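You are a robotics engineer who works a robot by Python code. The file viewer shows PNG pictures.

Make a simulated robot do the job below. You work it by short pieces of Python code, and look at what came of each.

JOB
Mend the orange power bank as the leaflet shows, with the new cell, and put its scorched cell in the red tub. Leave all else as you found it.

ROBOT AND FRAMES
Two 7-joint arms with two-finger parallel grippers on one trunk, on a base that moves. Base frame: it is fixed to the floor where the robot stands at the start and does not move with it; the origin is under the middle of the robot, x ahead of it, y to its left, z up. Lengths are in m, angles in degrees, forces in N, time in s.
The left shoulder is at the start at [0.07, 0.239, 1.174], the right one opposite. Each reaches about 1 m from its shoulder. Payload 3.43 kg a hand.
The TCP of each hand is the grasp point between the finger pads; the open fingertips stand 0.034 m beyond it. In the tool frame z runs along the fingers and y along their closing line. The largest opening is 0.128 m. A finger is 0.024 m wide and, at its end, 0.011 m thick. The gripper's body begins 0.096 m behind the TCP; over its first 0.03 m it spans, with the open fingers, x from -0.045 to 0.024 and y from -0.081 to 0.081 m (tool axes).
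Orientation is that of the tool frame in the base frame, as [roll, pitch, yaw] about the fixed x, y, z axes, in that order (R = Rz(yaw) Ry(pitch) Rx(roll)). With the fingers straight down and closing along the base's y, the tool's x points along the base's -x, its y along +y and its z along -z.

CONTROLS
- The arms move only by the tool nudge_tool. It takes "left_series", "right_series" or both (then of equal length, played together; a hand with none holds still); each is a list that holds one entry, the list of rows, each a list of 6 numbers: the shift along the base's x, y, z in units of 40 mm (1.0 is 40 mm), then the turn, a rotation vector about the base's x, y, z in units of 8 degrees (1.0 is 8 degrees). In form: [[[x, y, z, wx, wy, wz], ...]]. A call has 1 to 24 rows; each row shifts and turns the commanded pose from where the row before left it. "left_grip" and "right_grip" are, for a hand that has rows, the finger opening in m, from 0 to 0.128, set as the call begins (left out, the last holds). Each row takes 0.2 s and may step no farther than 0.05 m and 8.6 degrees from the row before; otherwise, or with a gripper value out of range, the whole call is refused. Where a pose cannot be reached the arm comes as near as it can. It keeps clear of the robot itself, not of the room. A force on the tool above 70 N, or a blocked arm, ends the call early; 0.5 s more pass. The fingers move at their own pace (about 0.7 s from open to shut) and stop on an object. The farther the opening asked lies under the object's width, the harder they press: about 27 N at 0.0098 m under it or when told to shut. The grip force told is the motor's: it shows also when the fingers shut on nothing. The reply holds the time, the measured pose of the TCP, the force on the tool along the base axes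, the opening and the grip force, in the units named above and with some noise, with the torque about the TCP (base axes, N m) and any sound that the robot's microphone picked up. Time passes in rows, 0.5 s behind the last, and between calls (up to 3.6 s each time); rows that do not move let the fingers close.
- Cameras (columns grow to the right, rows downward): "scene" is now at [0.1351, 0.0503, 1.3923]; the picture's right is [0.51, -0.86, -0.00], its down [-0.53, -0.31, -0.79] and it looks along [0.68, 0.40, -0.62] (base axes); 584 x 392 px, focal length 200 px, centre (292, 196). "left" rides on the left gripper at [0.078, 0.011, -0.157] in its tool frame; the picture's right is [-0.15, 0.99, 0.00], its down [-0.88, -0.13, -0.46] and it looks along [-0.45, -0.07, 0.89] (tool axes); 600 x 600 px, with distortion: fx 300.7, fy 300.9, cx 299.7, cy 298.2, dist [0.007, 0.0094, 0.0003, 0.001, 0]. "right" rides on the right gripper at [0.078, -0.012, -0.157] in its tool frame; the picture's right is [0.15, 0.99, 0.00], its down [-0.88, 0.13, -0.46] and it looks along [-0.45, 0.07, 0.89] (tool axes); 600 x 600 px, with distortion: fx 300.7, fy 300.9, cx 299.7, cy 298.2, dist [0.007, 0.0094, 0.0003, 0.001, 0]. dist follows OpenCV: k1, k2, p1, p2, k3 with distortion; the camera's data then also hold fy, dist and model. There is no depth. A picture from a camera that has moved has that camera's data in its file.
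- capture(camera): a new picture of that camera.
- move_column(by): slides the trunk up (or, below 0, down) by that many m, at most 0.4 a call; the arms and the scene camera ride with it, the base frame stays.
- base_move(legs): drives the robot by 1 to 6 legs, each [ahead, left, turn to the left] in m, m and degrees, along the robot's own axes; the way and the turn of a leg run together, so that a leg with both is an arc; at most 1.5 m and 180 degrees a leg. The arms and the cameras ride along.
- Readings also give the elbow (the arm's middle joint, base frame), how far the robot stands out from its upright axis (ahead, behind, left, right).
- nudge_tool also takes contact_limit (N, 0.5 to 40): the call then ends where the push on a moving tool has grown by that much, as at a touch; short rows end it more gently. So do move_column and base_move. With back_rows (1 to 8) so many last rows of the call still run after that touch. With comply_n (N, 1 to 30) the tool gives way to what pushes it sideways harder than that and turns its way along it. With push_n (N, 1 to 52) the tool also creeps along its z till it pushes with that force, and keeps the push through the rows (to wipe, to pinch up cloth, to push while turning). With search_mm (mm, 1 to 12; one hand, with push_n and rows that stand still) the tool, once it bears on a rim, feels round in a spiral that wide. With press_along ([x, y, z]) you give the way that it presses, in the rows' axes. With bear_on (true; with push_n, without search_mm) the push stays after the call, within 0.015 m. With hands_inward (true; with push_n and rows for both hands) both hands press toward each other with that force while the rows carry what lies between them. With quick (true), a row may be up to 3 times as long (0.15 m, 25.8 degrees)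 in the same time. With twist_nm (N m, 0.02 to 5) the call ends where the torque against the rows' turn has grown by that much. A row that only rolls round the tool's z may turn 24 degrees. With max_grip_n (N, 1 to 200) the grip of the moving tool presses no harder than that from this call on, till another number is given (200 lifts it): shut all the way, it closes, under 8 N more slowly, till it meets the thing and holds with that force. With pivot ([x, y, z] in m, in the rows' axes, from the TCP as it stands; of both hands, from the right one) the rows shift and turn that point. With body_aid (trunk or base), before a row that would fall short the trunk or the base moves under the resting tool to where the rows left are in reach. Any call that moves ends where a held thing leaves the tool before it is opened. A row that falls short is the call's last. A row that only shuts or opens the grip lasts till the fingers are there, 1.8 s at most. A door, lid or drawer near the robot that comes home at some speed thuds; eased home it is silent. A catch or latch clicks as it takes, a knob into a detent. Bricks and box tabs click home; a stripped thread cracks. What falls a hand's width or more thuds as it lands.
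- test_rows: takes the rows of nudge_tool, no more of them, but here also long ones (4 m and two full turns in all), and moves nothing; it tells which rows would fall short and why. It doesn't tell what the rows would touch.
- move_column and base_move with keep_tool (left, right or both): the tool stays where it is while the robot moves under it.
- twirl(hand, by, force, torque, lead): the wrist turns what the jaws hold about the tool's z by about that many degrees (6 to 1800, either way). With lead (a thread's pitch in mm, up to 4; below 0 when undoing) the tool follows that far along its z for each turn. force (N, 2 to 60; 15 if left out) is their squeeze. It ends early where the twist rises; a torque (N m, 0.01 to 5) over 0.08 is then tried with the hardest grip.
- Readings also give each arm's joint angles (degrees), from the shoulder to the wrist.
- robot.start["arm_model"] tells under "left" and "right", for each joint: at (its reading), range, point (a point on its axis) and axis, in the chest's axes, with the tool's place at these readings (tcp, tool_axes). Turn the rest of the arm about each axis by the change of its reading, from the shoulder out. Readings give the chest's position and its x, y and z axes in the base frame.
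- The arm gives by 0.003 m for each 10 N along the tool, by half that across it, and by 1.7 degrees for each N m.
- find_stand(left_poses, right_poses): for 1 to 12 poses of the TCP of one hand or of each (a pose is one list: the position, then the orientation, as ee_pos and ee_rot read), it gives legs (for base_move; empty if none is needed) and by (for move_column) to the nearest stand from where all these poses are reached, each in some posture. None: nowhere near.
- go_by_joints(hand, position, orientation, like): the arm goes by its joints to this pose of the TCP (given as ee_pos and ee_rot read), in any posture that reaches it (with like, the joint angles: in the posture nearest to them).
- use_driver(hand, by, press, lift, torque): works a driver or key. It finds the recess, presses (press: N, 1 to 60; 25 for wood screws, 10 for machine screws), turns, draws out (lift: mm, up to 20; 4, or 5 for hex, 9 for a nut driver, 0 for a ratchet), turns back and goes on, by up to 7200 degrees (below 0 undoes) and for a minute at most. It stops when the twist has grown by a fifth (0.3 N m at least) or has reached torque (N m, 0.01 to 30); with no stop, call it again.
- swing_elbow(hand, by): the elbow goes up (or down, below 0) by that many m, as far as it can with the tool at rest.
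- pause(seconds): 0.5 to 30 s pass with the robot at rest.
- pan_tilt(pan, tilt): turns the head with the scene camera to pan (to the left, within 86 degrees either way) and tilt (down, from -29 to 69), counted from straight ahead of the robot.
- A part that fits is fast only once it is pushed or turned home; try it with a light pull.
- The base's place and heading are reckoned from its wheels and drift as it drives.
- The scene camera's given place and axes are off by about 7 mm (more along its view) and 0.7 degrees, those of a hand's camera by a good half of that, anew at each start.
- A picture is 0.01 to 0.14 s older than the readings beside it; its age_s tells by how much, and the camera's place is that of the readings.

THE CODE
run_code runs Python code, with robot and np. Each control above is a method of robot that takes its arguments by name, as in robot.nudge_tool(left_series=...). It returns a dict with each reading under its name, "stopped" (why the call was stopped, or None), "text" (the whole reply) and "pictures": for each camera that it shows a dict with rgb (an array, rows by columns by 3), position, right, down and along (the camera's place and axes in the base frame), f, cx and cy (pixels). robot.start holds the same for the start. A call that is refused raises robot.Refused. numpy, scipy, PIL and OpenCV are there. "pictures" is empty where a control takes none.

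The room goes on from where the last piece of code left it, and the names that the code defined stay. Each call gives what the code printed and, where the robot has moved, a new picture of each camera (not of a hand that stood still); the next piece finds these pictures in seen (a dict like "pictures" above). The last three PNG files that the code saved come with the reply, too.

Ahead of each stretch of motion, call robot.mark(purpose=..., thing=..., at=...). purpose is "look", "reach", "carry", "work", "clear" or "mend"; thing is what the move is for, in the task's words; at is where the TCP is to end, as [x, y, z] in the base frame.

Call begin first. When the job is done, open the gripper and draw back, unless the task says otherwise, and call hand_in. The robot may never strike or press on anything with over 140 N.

Request:
begin()

```text
The code runs in /workdir/runs/start0.
clock: 0.0
left_ee_pos: [0.4612, 0.5856, 1.0962]
left_ee_rot: [-179.8, -0.1, 180.0]
left_ft_force: [0.8, -0.5, 0.5]
left_torque: [0.01, 0.01, 0.01]
left_gripper_width: 0.1282
left_gripper_force: 0.1
left_joint angles: [90.4, 81.4, -64.4, 100.8, 95.1, -115.3, 20.5]
left_elbow: [0.1639, 0.6591, 1.1889]
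right_ee_pos: [0.61, 0.0133, 1.074]
right_ee_rot: [-179.8, -0.1, 180.0]
right_ft_force: [-0.1, 0.4, 0.2]
right_torque: [0.02, -0.01, -0.02]
right_gripper_width: 0.1278
right_gripper_force: 0.0
right_joint angles: [95.9, 11.8, -77.0, 86.2, -85.2, 104.4, -104.3]
right_elbow: [0.496, -0.2973, 1.2251]
trunk travel left (down, up): [-0.655, 0.285]
robot x, y, heading: [-0.004, -0.0036, 0.0]
stands out: [0.657, 0.299, 0.73, 0.367]
chest position: [0.0041, 0.0022, 1.1749]
chest axes: [[1.0, 0.0, -0.0038], [0.0, 1.0, -0.0021], [0.0038, 0.0021, 1.0]]
head pan, tilt: [30.6, 37.8]
at 0 s; pictures: scene, right, left
```

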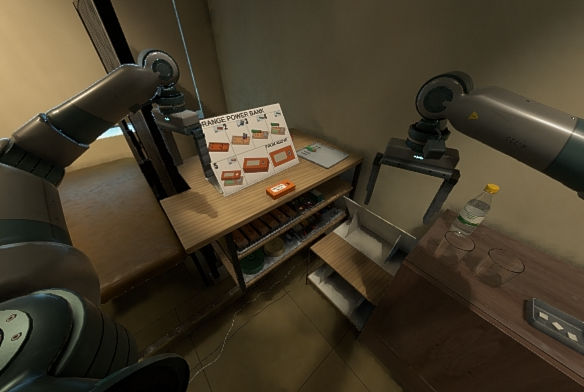

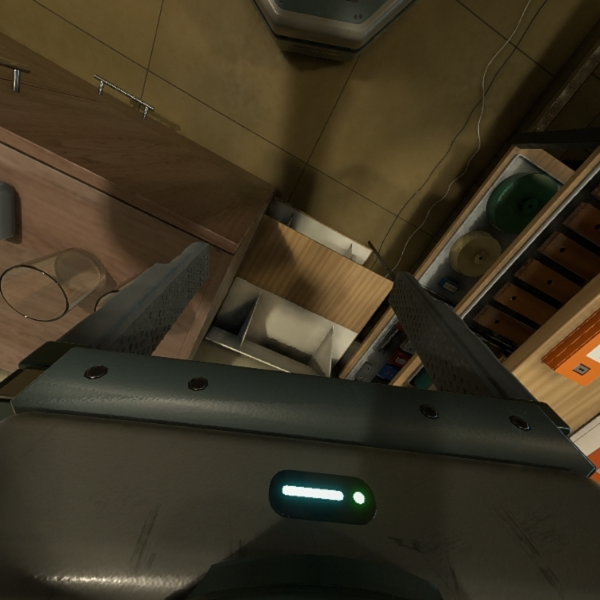

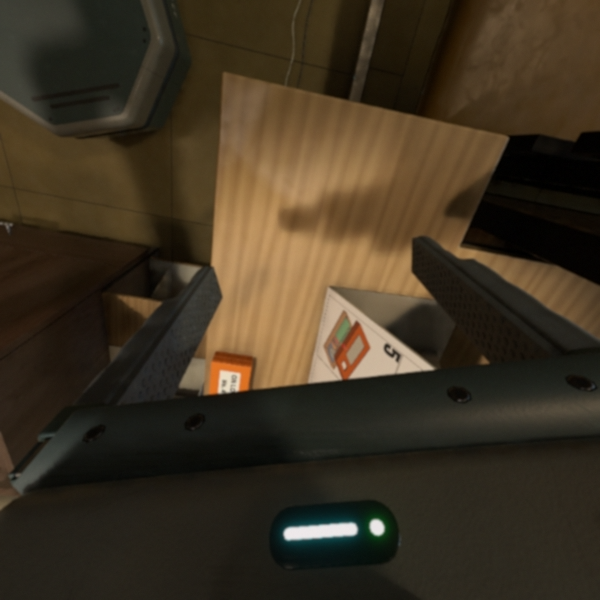

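```python
from PIL import Image
import cv2, os
print(os.getcwd())
print(robot.start.keys())
p=robot.start['pictures']
for k,v in p.items():
    print(k,{a:(b if a!='rgb' else b.shape) for a,b in v.items()})
def crop(pic,box,s,name):
    im=Image.fromarray(np.asarray(pic['rgb']).astype(np.uint8)).crop(box)
    im=im.resize((int(im.width*s),int(im.height*s)),Image.BICUBIC); im.save(name)
crop(p['scene'],(150,80,380,260),5,'a.png')
print(robot.start['arm_model'])
print([m for m in dir(robot) if not m.startswith('_')])
```

```text
/workdir/runs/start0
dict_keys(['stopped', 'text', 'clock', 'left_ee_pos', 'left_ee_rot', 'left_ft_force', 'left_torque', 'left_gripper_width', 'left_gripper_force', 'left_joint angles', 'left_elbow', 'right_ee_pos', 'right_ee_rot', 'right_ft_force', 'right_torque', 'right_gripper_width', 'right_gripper_force', 'right_joint angles', 'right_elbow', 'trunk travel left (down, up)', 'robot x, y, heading', 'stands out', 'chest position', 'chest axes', 'head pan, tilt', 'pictures', 'arm_model'])
scene {'position': array([0.1351, 0.0503, 1.3923]), 'right': array([ 5.096e-01, -8.604e-01, -1.000e-04]), 'down': array([-0.5309, -0.3143, -0.787 ]), 'along': array([ 0.6771,  0.4011, -0.6169]), 'f': 200.5, 'cx': 292.0, 'cy': 196.0, 'age_s': 0.055, 'rgb': (392, 584, 3)}
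right {'position': array([0.5317, 0.0038, 1.2316]), 'right': array([-0.1472,  0.9892, -0.0012]), 'down': array([0.8806, 0.1316, 0.4552]), 'along': array([ 0.4503,  0.066 , -0.8905]), 'f': 300.7, 'cx': 299.7, 'cy': 298.2, 'fy': 300.9, 'dist': array([0.007 , 0.0094, 0.0003, 0.001 , 0.    ]), 'model': 'radial', 'age_s': 0.039, 'rgb': (600, 600, 3)}
left {'position': array([0.3849, 0.5968, 1.2537]), 'right': array([1.460e-01, 9.893e-01, 3.000e-04]), 'down': array([ 0.8809, -0.1301,  0.4552]), 'along': array([ 0.4503, -0.0661, -0.8904]), 'f': 300.7, 'cx': 299.7, 'cy': 298.2, 'fy': 300.9, 'dist': array([0.007 , 0.0094, 0.0003, 0.001 , 0.    ]), 'model': 'radial', 'age_s': 0.026, 'rgb': (600, 600, 3)}
{'left': {'at': [90.35, 81.45, -64.43, 100.78, 95.12, -115.3, 20.48], 'range': [[-66.0, 170.0], [-23.0, 147.0], [-147.0, 147.0], [2.0, 144.0], [-164.0, 164.0], [-115.0, 115.0], [-172.0, 172.0]], 'point': [[0.0656, 0.1608, 0.001], [0.0656, 0.237, 0.0011], [0.0847, 0.364, 0.0016], [0.1583, 0.6562, 0.017], [0.2594, 0.6528, 0.0663], [0.4526, 0.5801, 0.1651], [0.453, 0.5803, 0.1101]], 'axis': [[0.0, -1.0, -0.0021], [-0.0099, -0.0021, 0.9999], [-0.1487, -0.9889, -0.0036], [0.4358, -0.0623, -0.8979], [-0.8442, 0.3176, -0.4318], [-0.3497, -0.9368, -0.0054], [-0.0065, -0.0033, 1.0]], 'slides': [False, False, False, False, False, False, False], 'tcp': [0.4542, 0.5809, -0.0708], 'tool_axes': [[-1.0, -0.0001, -0.0065], [-0.0002, 1.0, 0.0033], [0.0065, 0.0033, -1.0]]}, 'right': {'at': [95.9, 11.81, -77.0, 86.19, -85.16, 104.4, -104.35], 'range': [[-66.0, 170.0], [-23.0, 147.0], [-147.0, 147.0], [2.0, 144.0], [-164.0, 164.0], [-115.0, 115.0], [-172.0, 172.0]], 'point': [[0.0656, -0.1658, 0.0003], [0.0656, -0.2419, 0.0001], [0.1907, -0.2682, 0.0134], [0.4882, -0.2986, 0.0526], [0.5453, -0.2063,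 0.0827], [0.5999, 0.0083, 0.1407], [0.6002, 0.0085, 0.0857]], 'axis': [[0.0, -1.0, -0.0021], [0.1065, 0.0021, -0.9943], [0.9733, -0.2048, 0.1038], [-0.1495, -0.2222, 0.9635], [0.2386, 0.9375, 0.2532], [-0.9687, 0.248, -0.0055], [0.0065, 0.0031, -1.0]], 'slides': [False, False, False, False, False, False, False], 'tcp': [0.6014, 0.009, -0.0953], 'tool_axes': [[-1.0, 0.0002, -0.0065], [0.0002, 1.0, 0.0031], [0.0065, 0.0031, -1.0]]}}
['Refused', 'start']
at 0 s; pictures: a.png
```

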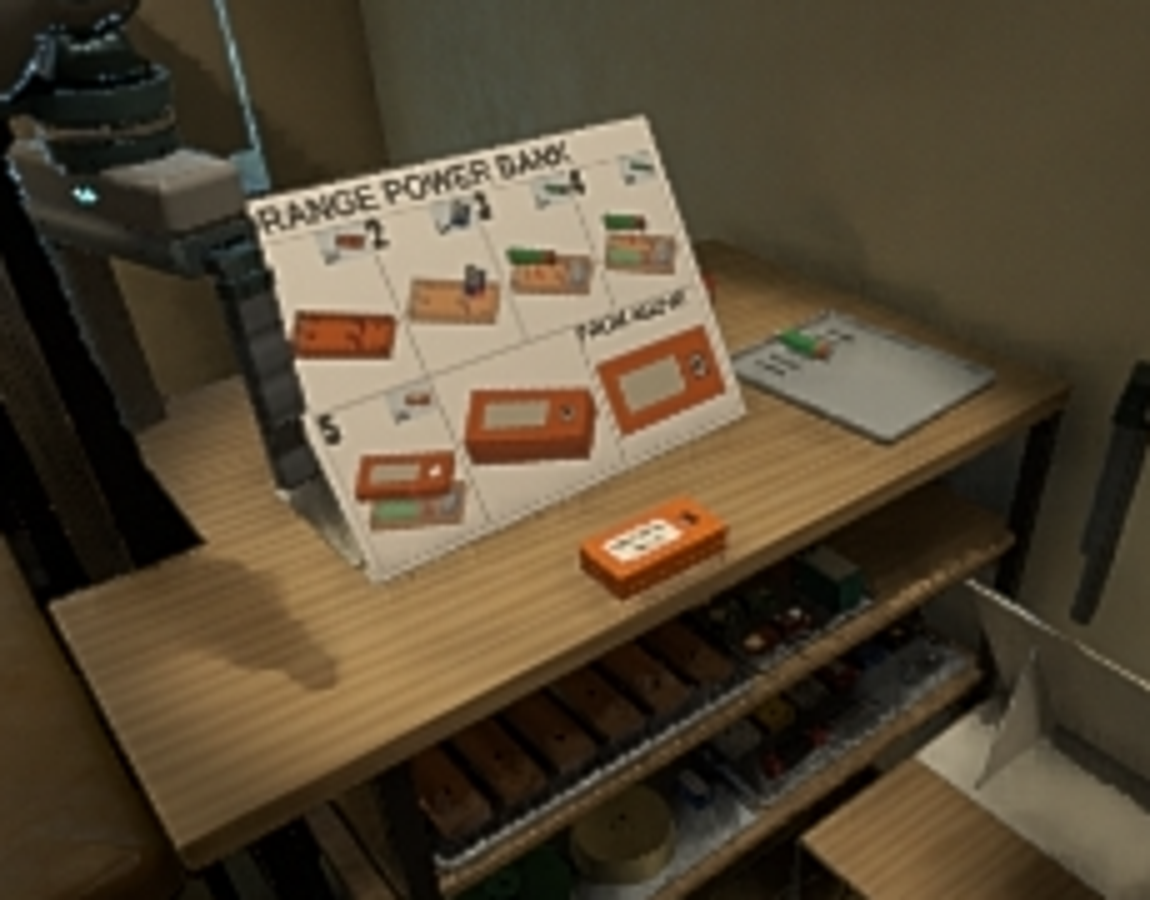

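```python
from scipy.spatial.transform import Rotation as Rot
np.set_printoptions(precision=4,suppress=True,linewidth=160)
def Kd(pic):
    K=np.array([[pic['f'],0,pic['cx']],[0,pic.get('fy',pic['f']),pic['cy']],[0,0,1.]])
    d=np.array(pic.get('dist',np.zeros(5)),float)
    return K,d
def Rc(pic):
    M=np.stack([pic['right'],pic['down'],pic['along']],1).astype(float)
    u,s,vt=np.linalg.svd(M); return u@vt
def ray(pic,uv):
    K,d=Kd(pic)
    n=cv2.undistortPoints(np.array([[uv]],float),K,d)[0,0]
    v=Rc(pic)@np.array([n[0],n[1],1.]); return np.array(pic['position'],float),v/np.linalg.norm(v)
def onz(pic,uv,z):
    o,v=ray(pic,uv); return o+v*(z-o[2])/v[2]
def proj(pic,P):
    K,d=Kd(pic); P=np.atleast_2d(np.array(P,float))
    c=(P-pic['position'])@Rc(pic)
    uv,_=cv2.projectPoints(c,np.zeros(3),np.zeros(3),K,d); return uv[:,0,:]
def tri(obs):
    A=np.zeros((3,3));b=np.zeros(3)
    for pic,uv in obs:
        o,v=ray(pic,uv); M=np.eye(3)-np.outer(v,v); A+=M;b+=M@o
    P=np.linalg.solve(A,b)
    return P,[ (proj(pic,P)[0]-uv).round(1) for pic,uv in obs]
def cap(cam,n=1):
    acc=None
    for i in range(n):
        r=robot.capture(camera=cam); pic=r['pictures'][cam]
        acc=pic['rgb'].astype(float) if acc is None else acc+pic['rgb']
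    pic=dict(pic); pic['rgb']=(acc/n).round().astype(np.uint8); pic['r']={k:v for k,v in r.items() if k!='pictures'}
    return pic
S0=cap('scene',8);L0=cap('left',4);R0=cap('right',4)
print(S0['r']['clock'])
crop(S0,(190,95,360,210),7,'a.png')
crop(L0,(180,260,460,420),4,'b.png')
crop(R0,(480,260,600,500),5,'c.png')
print(tri([(S0,(187.5,250.5)),(L0,(223,72))]))
print(tri([(S0,(160,201)),(L0,(508,136))]))
print(tri([(S0,(224.5,196.5)),(L0,(329,287))]))
```

```text
Traceback (most recent call last):
  File "code2", line 35, in <module>
    print(S0['r']['clock'])
          ~~~~~~~^^^^^^^^^
KeyError: 'clock'
at 0 s; pictures: none, as the robot has not moved
```

```python
print(S0['r'])
crop(S0,(190,95,360,210),7,'a.png')
crop(L0,(180,260,460,420),4,'b.png')
crop(R0,(480,260,600,500),5,'c.png')
print(tri([(S0,(187.5,250.5)),(L0,(223,72))]))
print(tri([(S0,(160,201)),(L0,(508,136))]))
print(tri([(S0,(224.5,196.5)),(L0,(329,287))]))
```

```text
{'stopped': None, 'text': 'taken', 'taken': ''}
(array([0.3058, 0.5293, 0.8697]), [array([ 1.1, -0.4]), array([ 0.4, -3.6])])
(array([0.407 , 0.8279, 0.8739]), [array([ 1.6, -0.3]), array([ 3.9, -5.6])])
(array([0.5522, 0.6124, 0.8891]), [array([ 1.1, -1. ]), array([ 0.7, -4.4])])
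at 0 s; pictures: a.png, b.png, c.png
```

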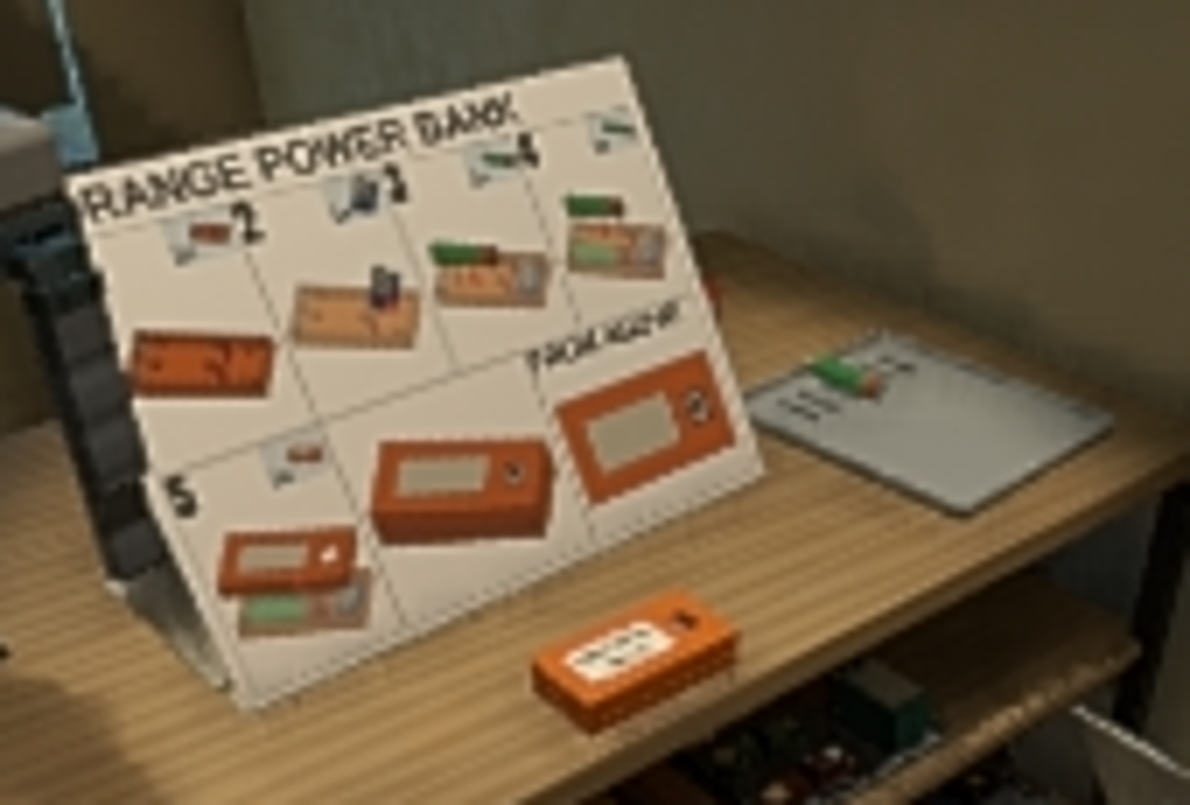

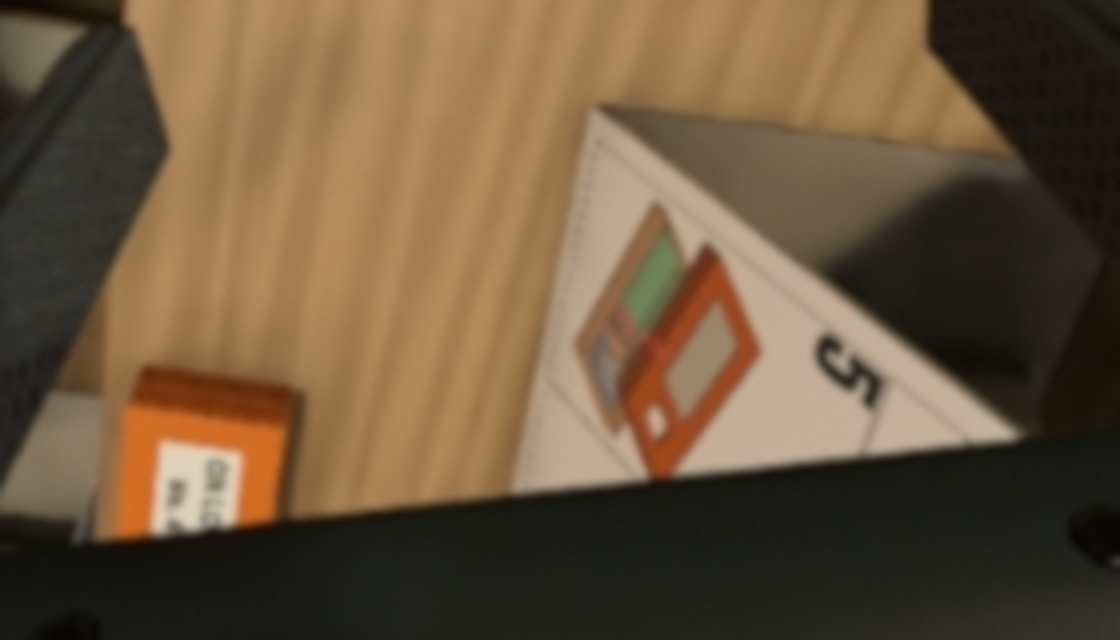

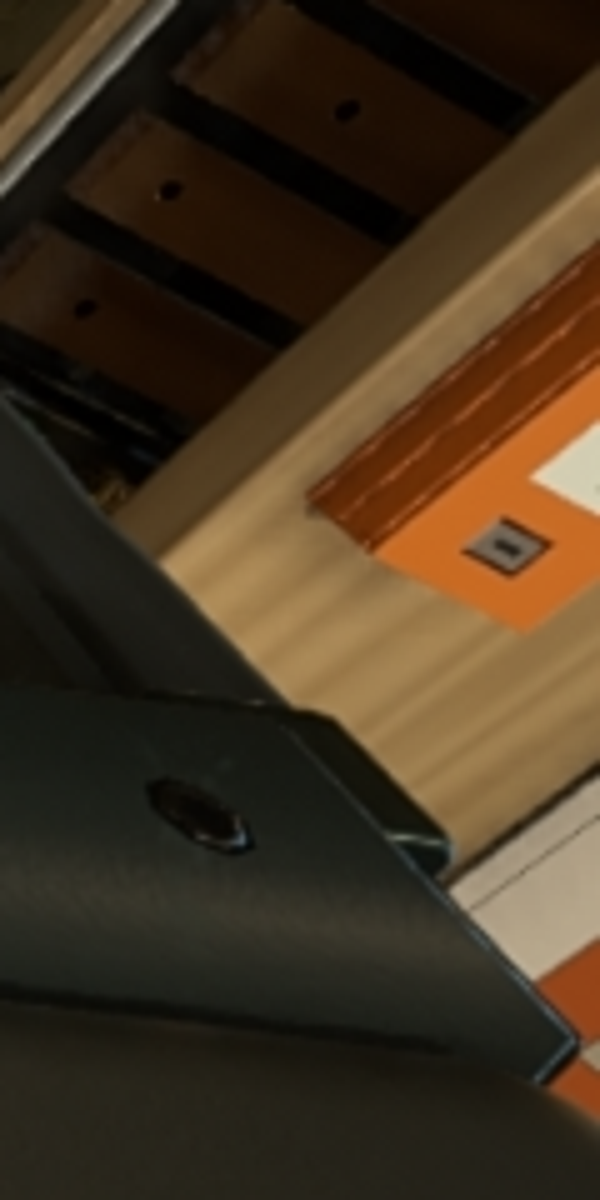

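```python
def topdown(pic,z,xr,yr,res,name=None,grid=0.1):
    # image: right = +x, up = +y
    xs=np.arange(xr[0],xr[1],res); ys=np.arange(yr[1],yr[0],-res)
    X,Y=np.meshgrid(xs,ys); P=np.stack([X.ravel(),Y.ravel(),np.full(X.size,z)],1)
    c=(P-pic['position'])@Rc(pic)
    uv=proj(pic,P); uv[c[:,2]<0.01]=-10
    m=uv.reshape(len(ys),len(xs),2).astype(np.float32)
    im=cv2.remap(np.ascontiguousarray(pic['rgb']),m[...,0],m[...,1],cv2.INTER_CUBIC)
    if grid:
        for g in np.arange(np.ceil(xr[0]/grid)*grid,xr[1],grid):
            u=int(round((g-xr[0])/res)); cv2.line(im,(u,0),(u,12),(0,255,255),1); cv2.putText(im,'%.2f'%g,(u+2,22),0,0.4,(0,255,255),1)
            for h in np.arange(np.ceil(yr[0]/grid)*grid,yr[1],grid):
                v=int(round((yr[1]-h)/res)); cv2.drawMarker(im,(u,v),(0,255,255),cv2.MARKER_CROSS,5,1)
        for h in np.arange(np.ceil(yr[0]/grid)*grid,yr[1],grid):
            v=int(round((yr[1]-h)/res)); cv2.putText(im,'%.2f'%h,(2,v),0,0.4,(0,255,255),1)
    if name: Image.fromarray(im).save(name)
    return im
topdown(S0,0.87,(0.1,1.5),(0.1,1.2),0.0013,'a.png')
topdown(S0,0.0,(-0.3,1.8),(-0.6,1.4),0.0022,'b.png')
crop(S0,(0,0,584,392),2.2,'c.png')
```

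```text
at 0 s; pictures: a.png, b.png, c.png
```

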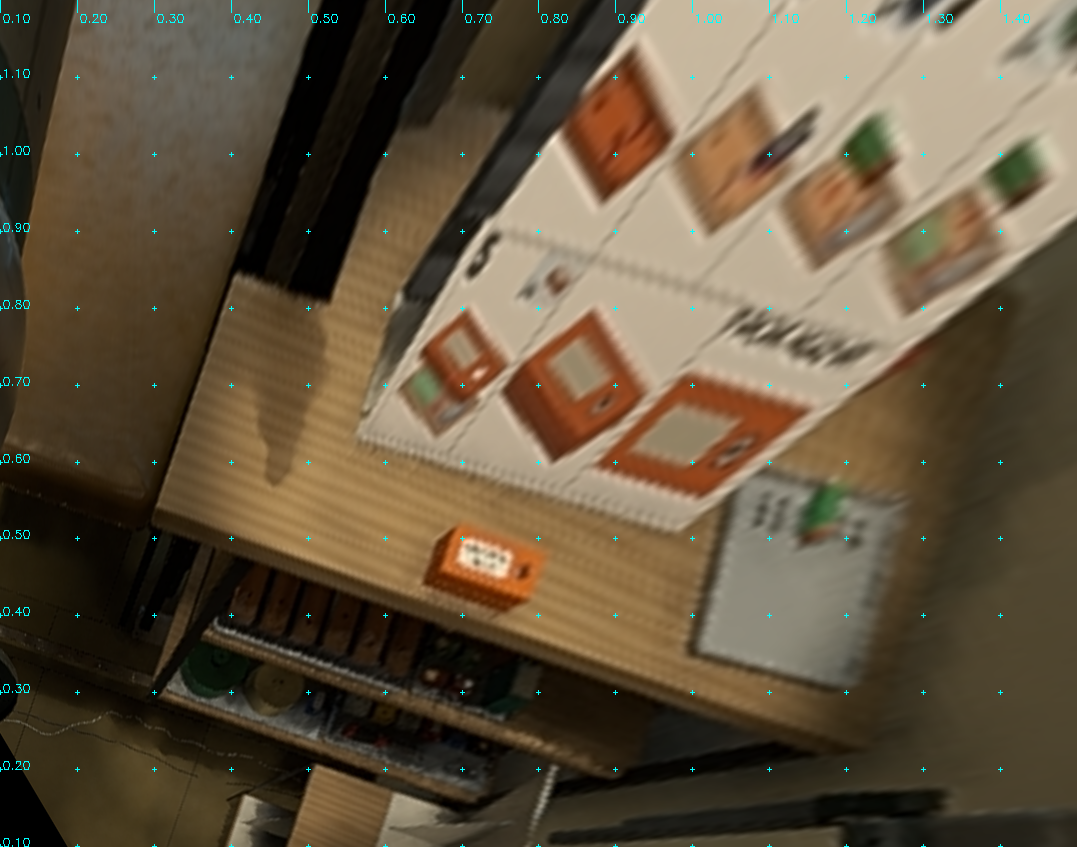

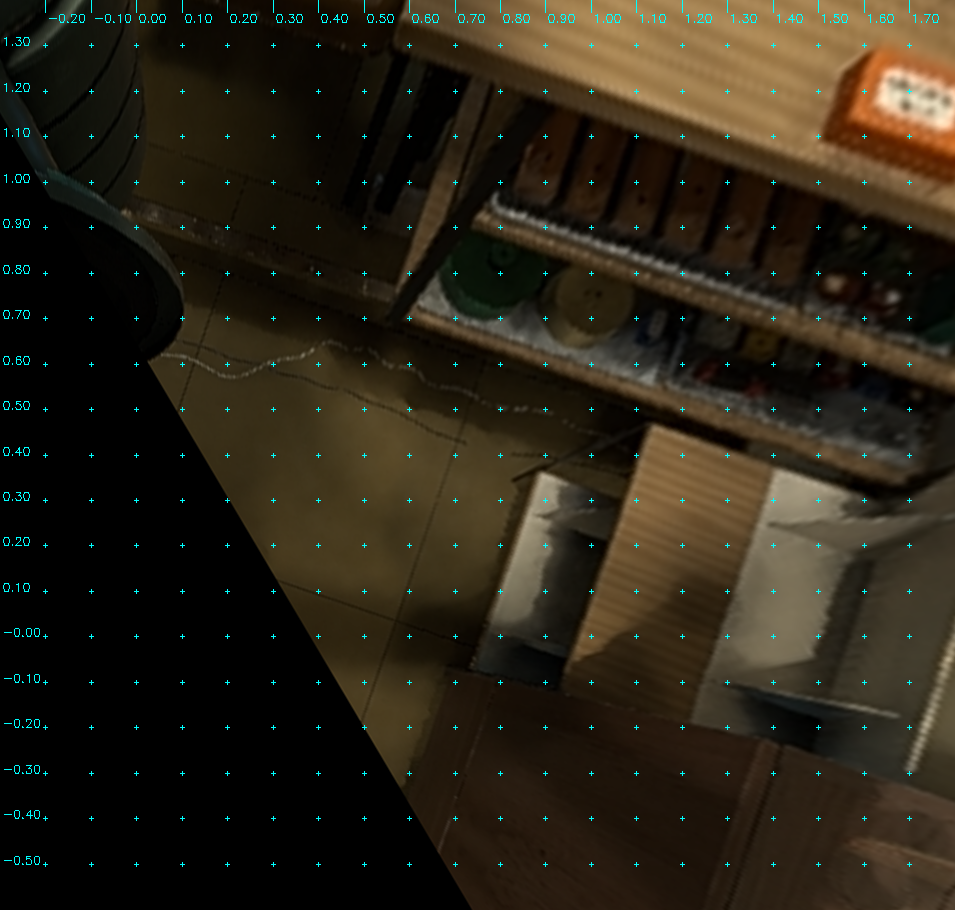

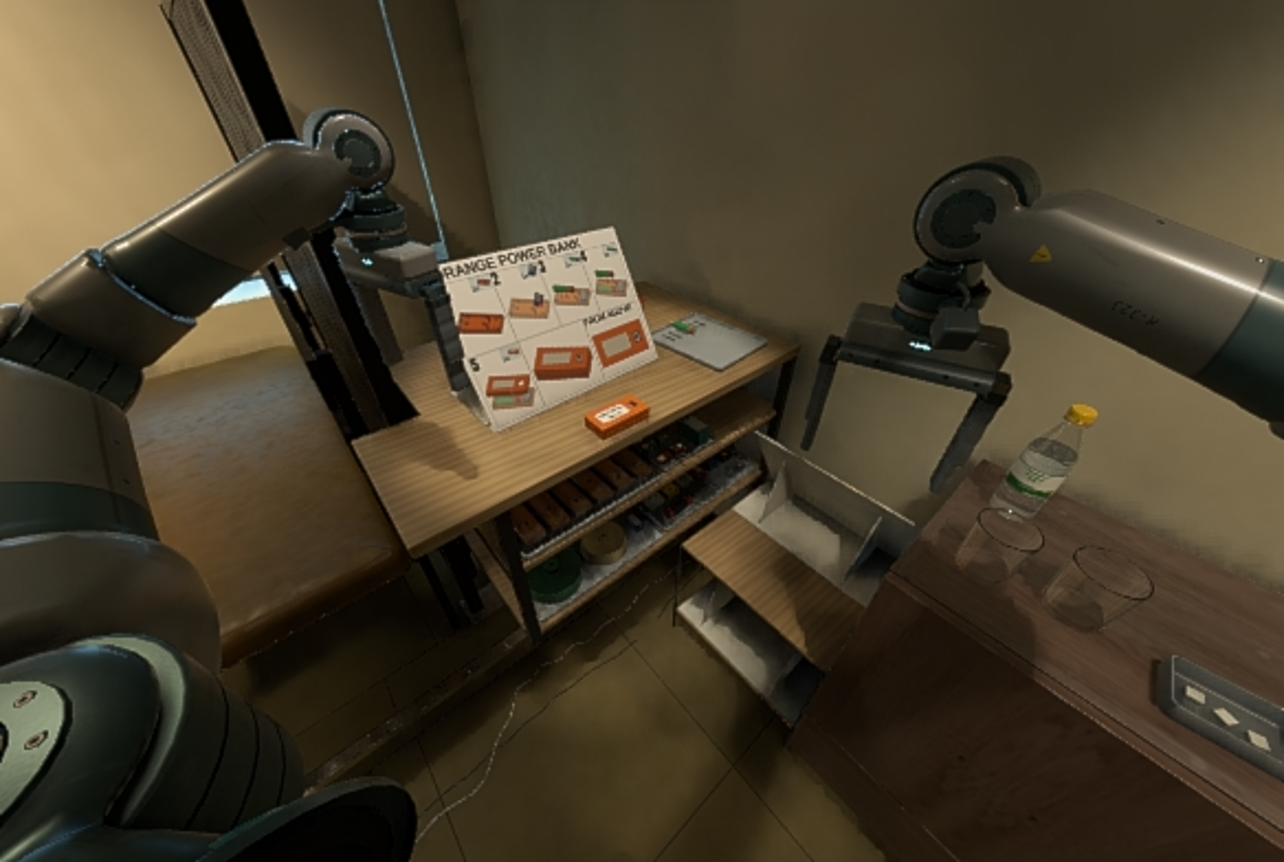

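```python
topdown(R0,0.0,(-0.3,1.3),(-0.8,0.9),0.002,'a.png')
topdown(L0,0.0,(-0.5,1.1),(-0.7,1.1),0.002,'b.png')
U=np.array([np.cos(np.radians(-18)),np.sin(np.radians(-18)),0]);N=np.array([-U[1],U[0],0]);Z=np.array([0,0,1.])
def un(P): P=np.array(P); return np.array([P@U,P@N,P[2]])
def T(name,obs):
    P,e=tri(obs); print(name,P,'un',un(P),e); return P
T('dresser corner top',[(S0,(888/2.2,575/2.2)),(R0,(237,253))])
T('dresser corner floor',[(S0,(787/2.2,745/2.2)),(R0,(277,187))])
T('shelf wood corner',[(S0,(682/2.2,545/2.2)),(R0,(394,282))])
T('bank top far right',[(S0,(190+692/7,95+590/7)),(R0,(480+527/5,260+632/5))])
T('bank top near right',[(S0,(190+738/7,95+632/7)),(R0,(480+372/5,260+553/5))])
T('bank bot near right',[(S0,(190+735/7,95+665/7)),(R0,(480+308/5,260+497/5))])
T('base corner',[(L0,(152,131)),(R0,(352,60))])
T('base corner',[(L0,(75,138)),(R0,(283,53))])
```

```text
dresser corner top [ 0.7019 -0.0769  0.7636] un [0.6913 0.1437 0.7636] [array([-0.8, -0.3]), array([-1.6, -0.3])]
dresser corner floor [ 0.6905 -0.0687 -0.0073] un [ 0.6779  0.148  -0.0073] [array([-0.9, -0.6]), array([-1.3, -0.4])]
shelf wood corner [0.8713 0.3549 0.3614] un [0.719  0.6068 0.3614] [array([0.1, 0.1]), array([0.2, 0.1])]
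bank top far right [0.7754 0.4463 0.9007] un [0.5995 0.6641 0.9007] [array([-0.1, -0.6]), array([-1.7, -1.9])]
bank top near right [0.7652 0.4065 0.8875] un [0.6021 0.6231 0.8875] [array([-0.1, -0.5]), array([-1.3, -1.4])]
bank bot near right [0.767  0.4096 0.8596] un [0.6029 0.6265 0.8596] [array([-0.1, -0.5]), array([-1.3, -1.3])]
base corner [0.2846 0.1212 0.1119] un [0.2332 0.2032 0.1119] [array([1.6, 2.6]), array([ 0.1, -3.5])]
base corner [ 0.2964 -0.0795  0.1944] un [0.3064 0.0159 0.1944] [array([6.5, 9.1]), array([ -0.5, -12.9])]
at 0 s; pictures: a.png, b.png
```

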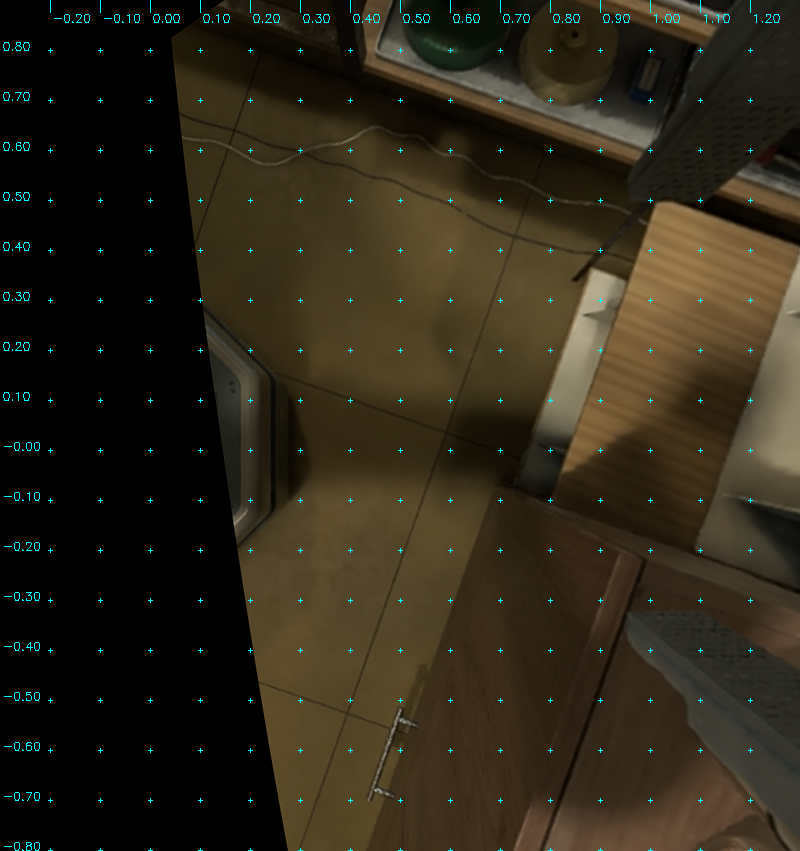

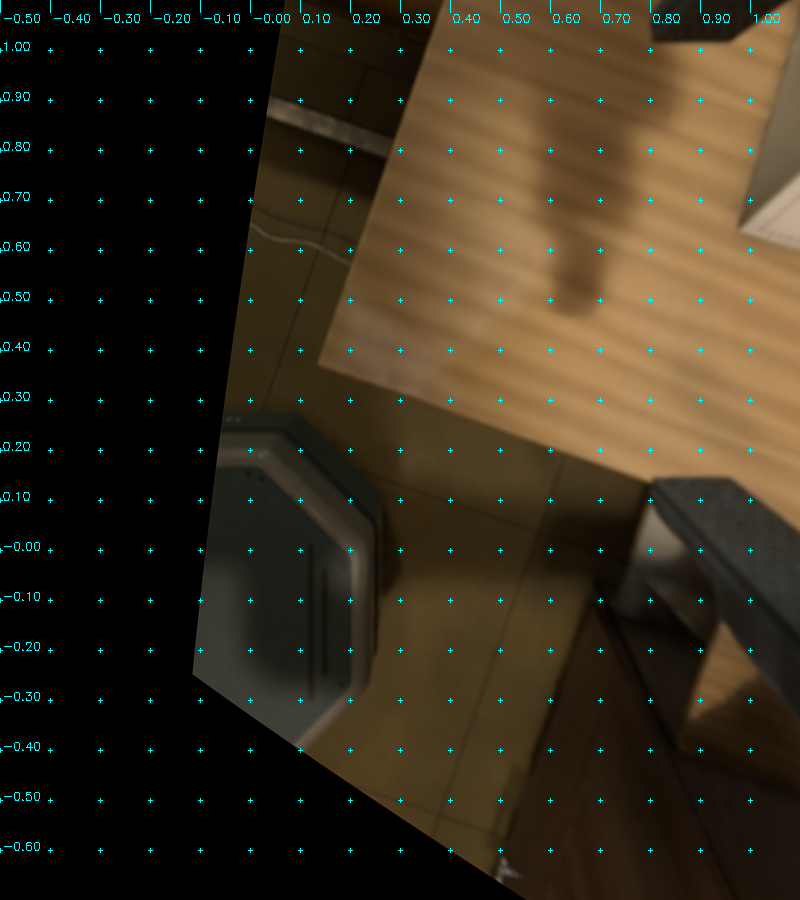

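```python
robot.mark(purpose='look',thing='room to the left, before turning to the table',at=list(robot.start['left_ee_pos']))
r=robot.pan_tilt(pan=86,tilt=20)
print(r['text'])
S1=cap('scene',4); crop(S1,(0,0,584,392),2,'a.png')
```

```text
clock: 1.6
left_ee_pos: [0.4616, 0.5856, 1.0965]
left_ee_rot: [-179.8, -0.1, 180.0]
left_ft_force: [0.3, -0.4, 0.4]
left_torque: [0.0, 0.05, -0.01]
left_gripper_width: 0.1282
left_gripper_force: 0.0
left_joint angles: [90.4, 81.4, -64.4, 100.6, 95.1, -115.4, 20.5]
left_elbow: [0.1639, 0.6591, 1.1889]
right_ee_pos: [0.6095, 0.0134, 1.074]
right_ee_rot: [-179.8, -0.1, 180.0]
right_ft_force: [-0.6, 0.8, 0.5]
right_torque: [-0.02, 0.03, 0.03]
right_gripper_width: 0.1278
right_gripper_force: 0.2
right_joint angles: [95.9, 11.8, -77.0, 86.2, -85.1, 104.5, -104.3]
right_elbow: [0.4926, -0.2951, 1.224]
trunk travel left (down, up): [-0.655, 0.285]
robot x, y, heading: [-0.004, -0.0036, 0.0]
stands out: [0.657, 0.299, 0.73, 0.367]
chest position: [0.0041, 0.0022, 1.1749]
chest axes: [[1.0, 0.0, -0.0037], [0.0, 1.0, -0.0021], [0.0037, 0.0021, 1.0]]
head pan, tilt: [85.8, 20.1]
at 2 s; pictures: scene, a.png
```

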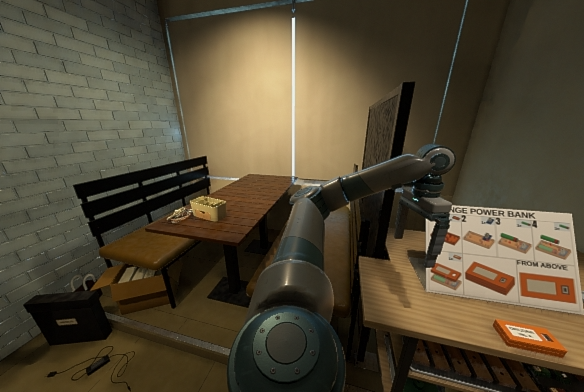

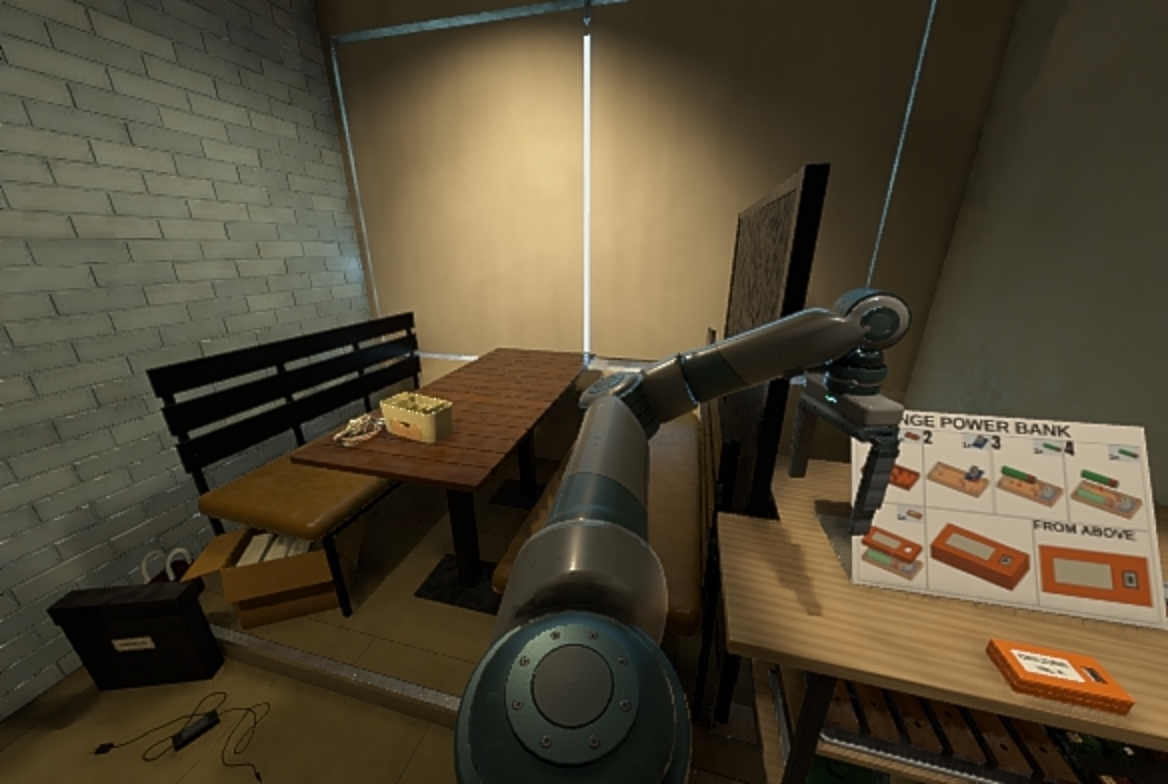

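```python
crop(S1,(420,195,584,365),7,'a.png')
AM=robot.start['arm_model']
last=r
def Rm(rot): return Rot.from_euler('xyz',rot,degrees=True).as_matrix()
def eul(R): return Rot.from_matrix(R).as_euler('xyz',degrees=True)
def pose(h,r=None):
    r=r or last
    return np.array(r[h+'_ee_pos'],float),Rm(r[h+'_ee_rot'])
def frame(z,x):
    z=np.array(z,float);z/=np.linalg.norm(z);x=np.array(x,float);x=x-z*(x@z);x/=np.linalg.norm(x)
    return np.stack([x,np.cross(z,x),z],1)
def W(u,n,z): return u*U+n*N+z*Z
def fk(h,q):
    m=AM[h]; R=np.eye(3);t=np.zeros(3);pts=[]
    for i in range(7):
        p=np.array(m['point'][i]);a=np.array(m['axis'][i]);a/=np.linalg.norm(a)
        pts.append(R@p+t)
        Ri=Rot.from_rotvec(a*np.radians(q[i]-m['at'][i])).as_matrix()
        t=R@(p-Ri@p)+t; R=R@Ri
    return R@np.array(m['tcp'])+t, R@np.array(m['tool_axes']).T, np.array(pts)
def mkrows(start,wps,v=0.04,w=8.0,n=None,ease=True):
    # one flowing path through way points
    P=[start]+list(wps)
    c=[max(np.linalg.norm(b[0]-a[0])/v,np.degrees(Rot.from_matrix(b[1]@a[1].T).magnitude())/w,1e-6) for a,b in zip(P[:-1],P[1:])]
    cs=np.r_[0,np.cumsum(c)]
    if n is None: n=int(np.ceil(cs[-1]+(1 if ease and cs[-1]>1 else 0)-1e-9))
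    n=max(n,1)
    wt=np.ones(n)
    if ease and n>=3: wt[0]=wt[-1]=0.5
    s=np.r_[0,np.cumsum(wt)]/wt.sum()*cs[-1]
    def at(x):
        i=min(np.searchsorted(cs,x,side='right')-1,len(c)-1);f=(x-cs[i])/c[i]
        a,b=P[i],P[i+1]
        return a[0]+(b[0]-a[0])*f, Rot.from_rotvec(Rot.from_matrix(b[1]@a[1].T).as_rotvec()*f).as_matrix()@a[1]
    Q=[at(x) for x in s]
    return [[float(k) for k in np.r_[(b[0]-a[0])/0.04,np.degrees(Rot.from_matrix(b[1]@a[1].T).as_rotvec())/8]] for a,b in zip(Q[:-1],Q[1:])]
def show(r,hands=('left','right')):
    print('t',r.get('clock'),'stopped',r['stopped'])
    for h in hands:
        if h+'_ee_pos' in r:
            print(h,'un',un(r[h+'_ee_pos']),'rot',r[h+'_ee_rot'],'F',r[h+'_ft_force'],'T',r[h+'_torque'],'w',r[h+'_gripper_width'],'gf',r[h+'_gripper_force'],'\n   q',r[h+'_joint angles'],'elbow',un(r[h+'_elbow']))
    known=('stopped','text','clock','pictures','chest axes','stands out','head pan, tilt','trunk travel left (down, up)')
    for k,v in r.items():
        if k in known or any(k==h+s for h in('left','right') for s in('_ee_pos','_ee_rot','_ft_force','_torque','_gripper_width','_gripper_force','_joint angles','_elbow')): continue
        print('  ',k,':',v)
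# right hand look/ready pose in robot-relative terms (robot still at the origin)
Rlook=frame([1,0,-1],[-1,0,-1])
for tgt in ([0.42,-0.21,1.09],):
    rows=mkrows(pose('right'),[(np.array(tgt),Rlook)])
    print(len(rows),robot.test_rows(right_series=[rows])['text'])
for h in('left','right'):
    p_,R_,pts=fk(h,AM[h]['at']);print(np.linalg.norm(pts[3]-pts[1]),np.linalg.norm(pts[5]-pts[3]),np.linalg.norm(p_-pts[5]))
```

```text
9 right hand would fall short: row 7, 8, 9 (row 7: joint 4 at its end (1 is at the shoulder); short by 0.028 m and 4.0 degrees; the last pose is in reach with the trunk moved by -0.2 m; with body_aid the robot looks for a place from which the rows are in reach)
0.42962162422299 0.33813800437099645 0.23590678243747043
0.42960668058120327 0.3382692862203129 0.2360058050133513
at 2 s; pictures: scene, a.png
```

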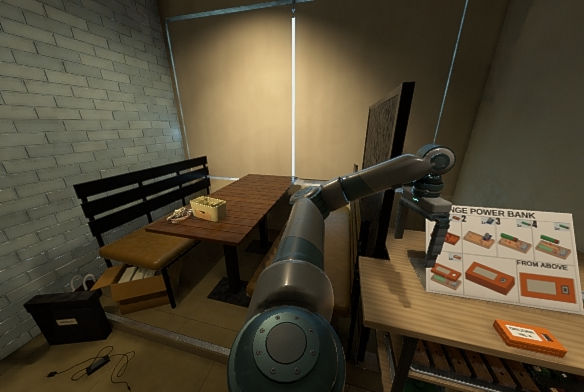

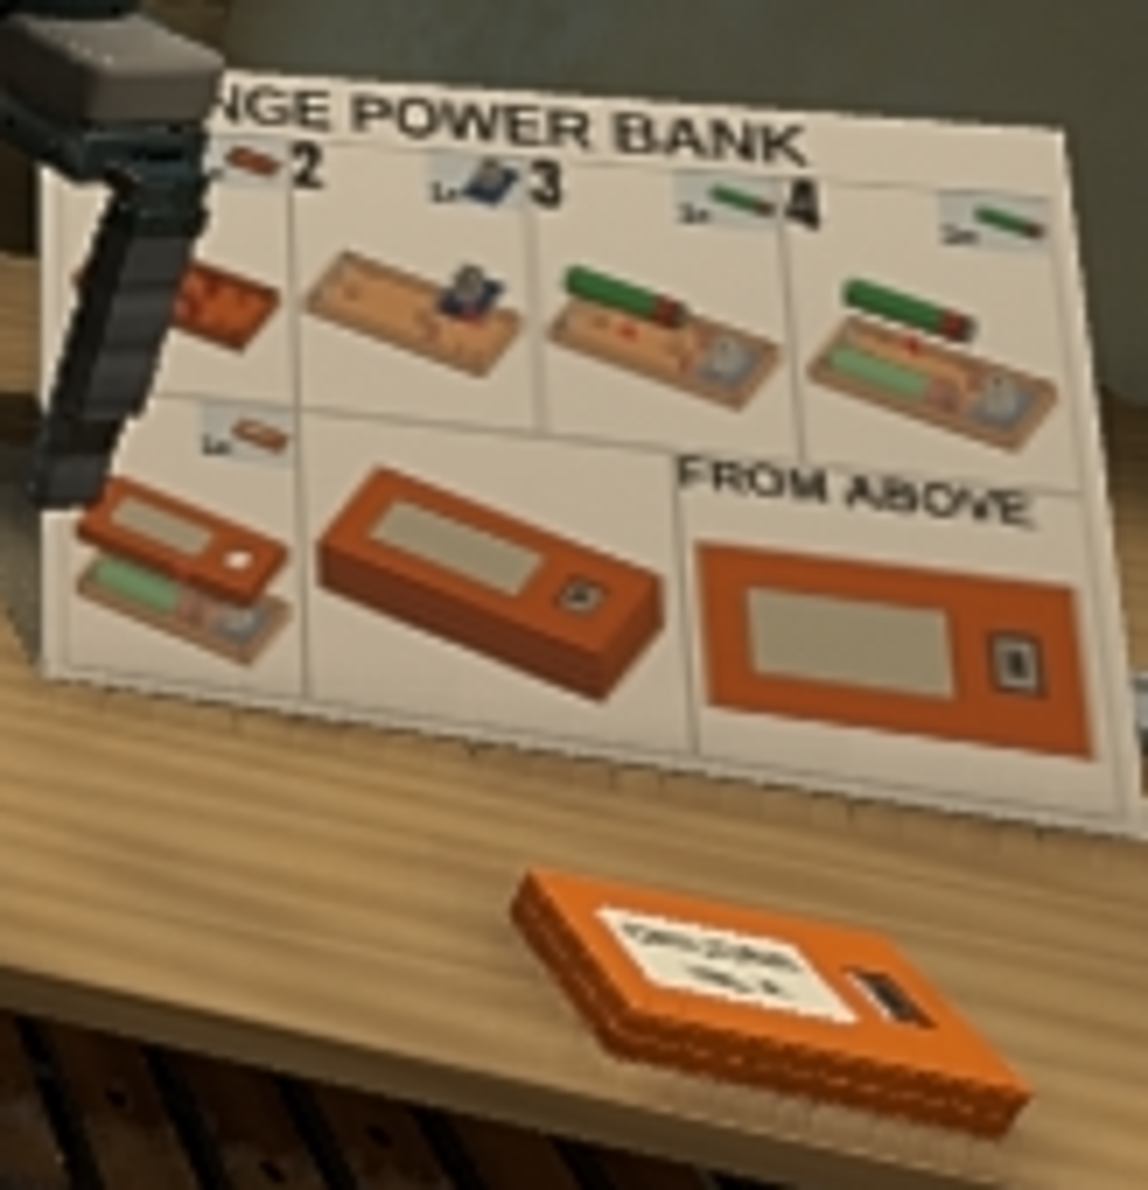

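```python
for z in (0.862,0.9,0.93): print('tub sliver',z,un(onz(S0,(292.5,136),z)))
for nm,uv in dict(cellG=(190+812/7,95+367/7),cellR=(190+878/7,95+387/7)).items(): print(nm,un(onz(S0,uv,0.878)))
for nm,uv in dict(t1=(190+965/7,95+512/7),t2=(190+1112/7,95+420/7),t3=(190+882/7,95+328/7),tabfar=(190+715/7,95+230/7),tabnear=(799/2.2,347/2.2),lf1=(190+243/7,95+712/7),lf2=(190+765/7,95+472/7)).items(): print(nm,un(onz(S0,uv,0.865)))
T('leaf top right',[(S0,(190+622/7,95+55/7)),(S1,(420+1062/7,195+128/7))])
u0,n0=0.33,0.22
def rel(u,n,z): return np.array([n-n0,-(u-u0),z])
def longrows(start,wps):
    P=[start]+wps
    return [[float(k) for k in np.r_[(b[0]-a[0])/0.04,np.degrees(Rot.from_matrix(b[1]@a[1].T).as_rotvec())/8]] for a,b in zip(P[:-1],P[1:])]
Rd=frame([0,0,-1],[-1,0,0]);Rdl=frame([0,0,-1],[0,1,0])
print(robot.test_rows(right_series=[longrows(pose('right'),[(rel(.55,.64,1.05),Rd),(rel(.55,.65,.91),Rd),(rel(.55,.65,.98),Rd),(rel(.94,.85,.98),Rdl),(rel(.94,.85,.91),Rdl)])])['text'])
for nm,R in dict(under=frame([0,-1,-0.9],[0,0,-1]),top=frame([0,-1,-0.6],[0,0,1])).items():
    print(nm,robot.test_rows(left_series=[longrows(pose('left'),[(rel(.3,.64,1.0),R),(rel(.48,.65,.9),R)])])['text'])
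```

```text
tub sliver 0.862 [1.0082 1.1012 0.862 ]
tub sliver 0.9 [0.944  1.0287 0.9   ]
tub sliver 0.93 [0.8934 0.9715 0.93  ]
cellG [0.9227 0.8819 0.878 ]
cellR [0.9366 0.8173 0.878 ]
t1 [0.8514 0.6473 0.865 ]
t2 [1.0567 0.6654 0.865 ]
t3 [1.0517 0.9196 0.865 ]
tabfar [1.1075 1.2176 0.865 ]
tabnear [1.0894 0.5917 0.865 ]
lf1 [0.3399 0.7795 0.865 ]
lf2 [0.782  0.7898 0.865 ]
leaf top right [0.8789 0.5548 1.1815] un [0.6645 0.7992 1.1815] [array([-0. ,  0.2]), array([ 0.2, -0.2])]
every row is in reach
under every row is in reach
top every row is in reach
at 2 s; pictures: scene
```

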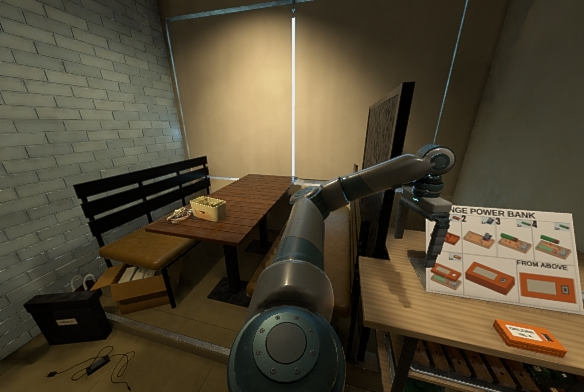

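```python
def move(left=None,right=None,v=0.04,w=8.0,n=None,tail=0,test=False,start=None,**kw):
    global last
    st={h:(CMD[h] if h in CMD else pose(h)) for h in('left','right')}
    wp={h:x for h,x in(('left',left),('right',right)) if x is not None}
    if n is None: n=max(len(mkrows(st[h],x,v,w)) for h,x in wp.items())
    a={h+'_series':[mkrows(st[h],x,v,w,n)+[[0.]*6]*tail] for h,x in wp.items()}
    if test:
        t=robot.test_rows(**a)['text'];print(n,t);return t
    r=robot.nudge_tool(**a,**kw); last={**last,**r}
    for h,x in wp.items():
        if r['stopped']: CMD.pop(h,None)
        else: CMD[h]=x[-1]
    show(r,tuple(wp)); return r
CMD={}
lw=[(np.array([0.42,0.36,1.07]),pose('left')[1])]; rw=[(rel(.55,.64,1.05),Rd)]
t=move(left=lw,right=rw,test=True)
if t.startswith('every'):
    robot.mark(purpose='reach',thing='orange power bank',at=list(W(.55,.64,1.05)))
    move(left=lw,right=rw)
    th=np.radians(72); d=W(u0,n0,0)[:2]-np.array(last['robot x, y, heading'][:2])
    A=np.array([[np.sin(th),-(1-np.cos(th))],[1-np.cos(th),np.sin(th)]])/th
    v=np.linalg.solve(A,d);print(v)
    r=robot.base_move(legs=[[float(v[0]),float(v[1]),72.0]]);last={**last,**r};CMD={};show(r)
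    r=robot.pan_tilt(pan=-30,tilt=48);last={**last,**r}
```

```text
9 every row is in reach
t 4.8 stopped None
left un [0.2883 0.471  1.0718] rot [-179.8, -0.1, 180.0] F [-0.3, 0.1, 0.0] T [0.0, 0.0, -0.02] w 0.1282 gf 0.2 
   q [90.5, 69.0, -64.9, 130.2, 107.3, -109.0, 64.2] elbow [0.0457 0.6756 1.1897]
right un [ 0.4675 -0.0817  1.0504] rot [180.0, 0.1, -180.0] F [0.5, -0.5, 0.2] T [0.03, 0.0, 0.01] w 0.1278 gf 0.1 
   q [99.7, 51.0, -79.6, 135.0, -73.0, 98.0, -94.2] elbow [ 0.5111 -0.411   1.2304]
   left joints allow a turn about the tool's z of : [230.0, -110.0]
   right joints allow a turn about the tool's z of : [270.0, -80.0]
   robot x, y, heading : [-0.004, -0.0036, 0.0]
   chest position : [0.0035, 0.0001, 1.1742]
[ 0.4033 -0.1466]
t 8.4 stopped None
left un [-0.0289  0.6456  1.0717] rot [-179.9, 0.0, -107.5] F [0.0, 0.2, 0.5] T [0.0, -0.04, -0.03] w 0.1282 gf 0.1 
   q [90.6, 69.0, -64.9, 130.3, 107.3, -109.0, 64.2] elbow [-0.2953  0.4729  1.1874]
right un [0.5529 0.6482 1.0509] rot [179.9, 0.1, -107.4] F [0.9, 1.1, -0.1] T [-0.01, 0.02, 0.02] w 0.1278 gf 0.0 
   q [99.8, 51.0, -79.5, 135.2, -72.9, 98.0, -94.1] elbow [0.8825 0.5912 1.2303]
   robot x, y, heading : [0.3918, 0.1125, 72.2]
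   chest position : [0.3896, 0.1168, 1.1733]
   cut short : leg 1
at 11 s; pictures: scene, right, left
```

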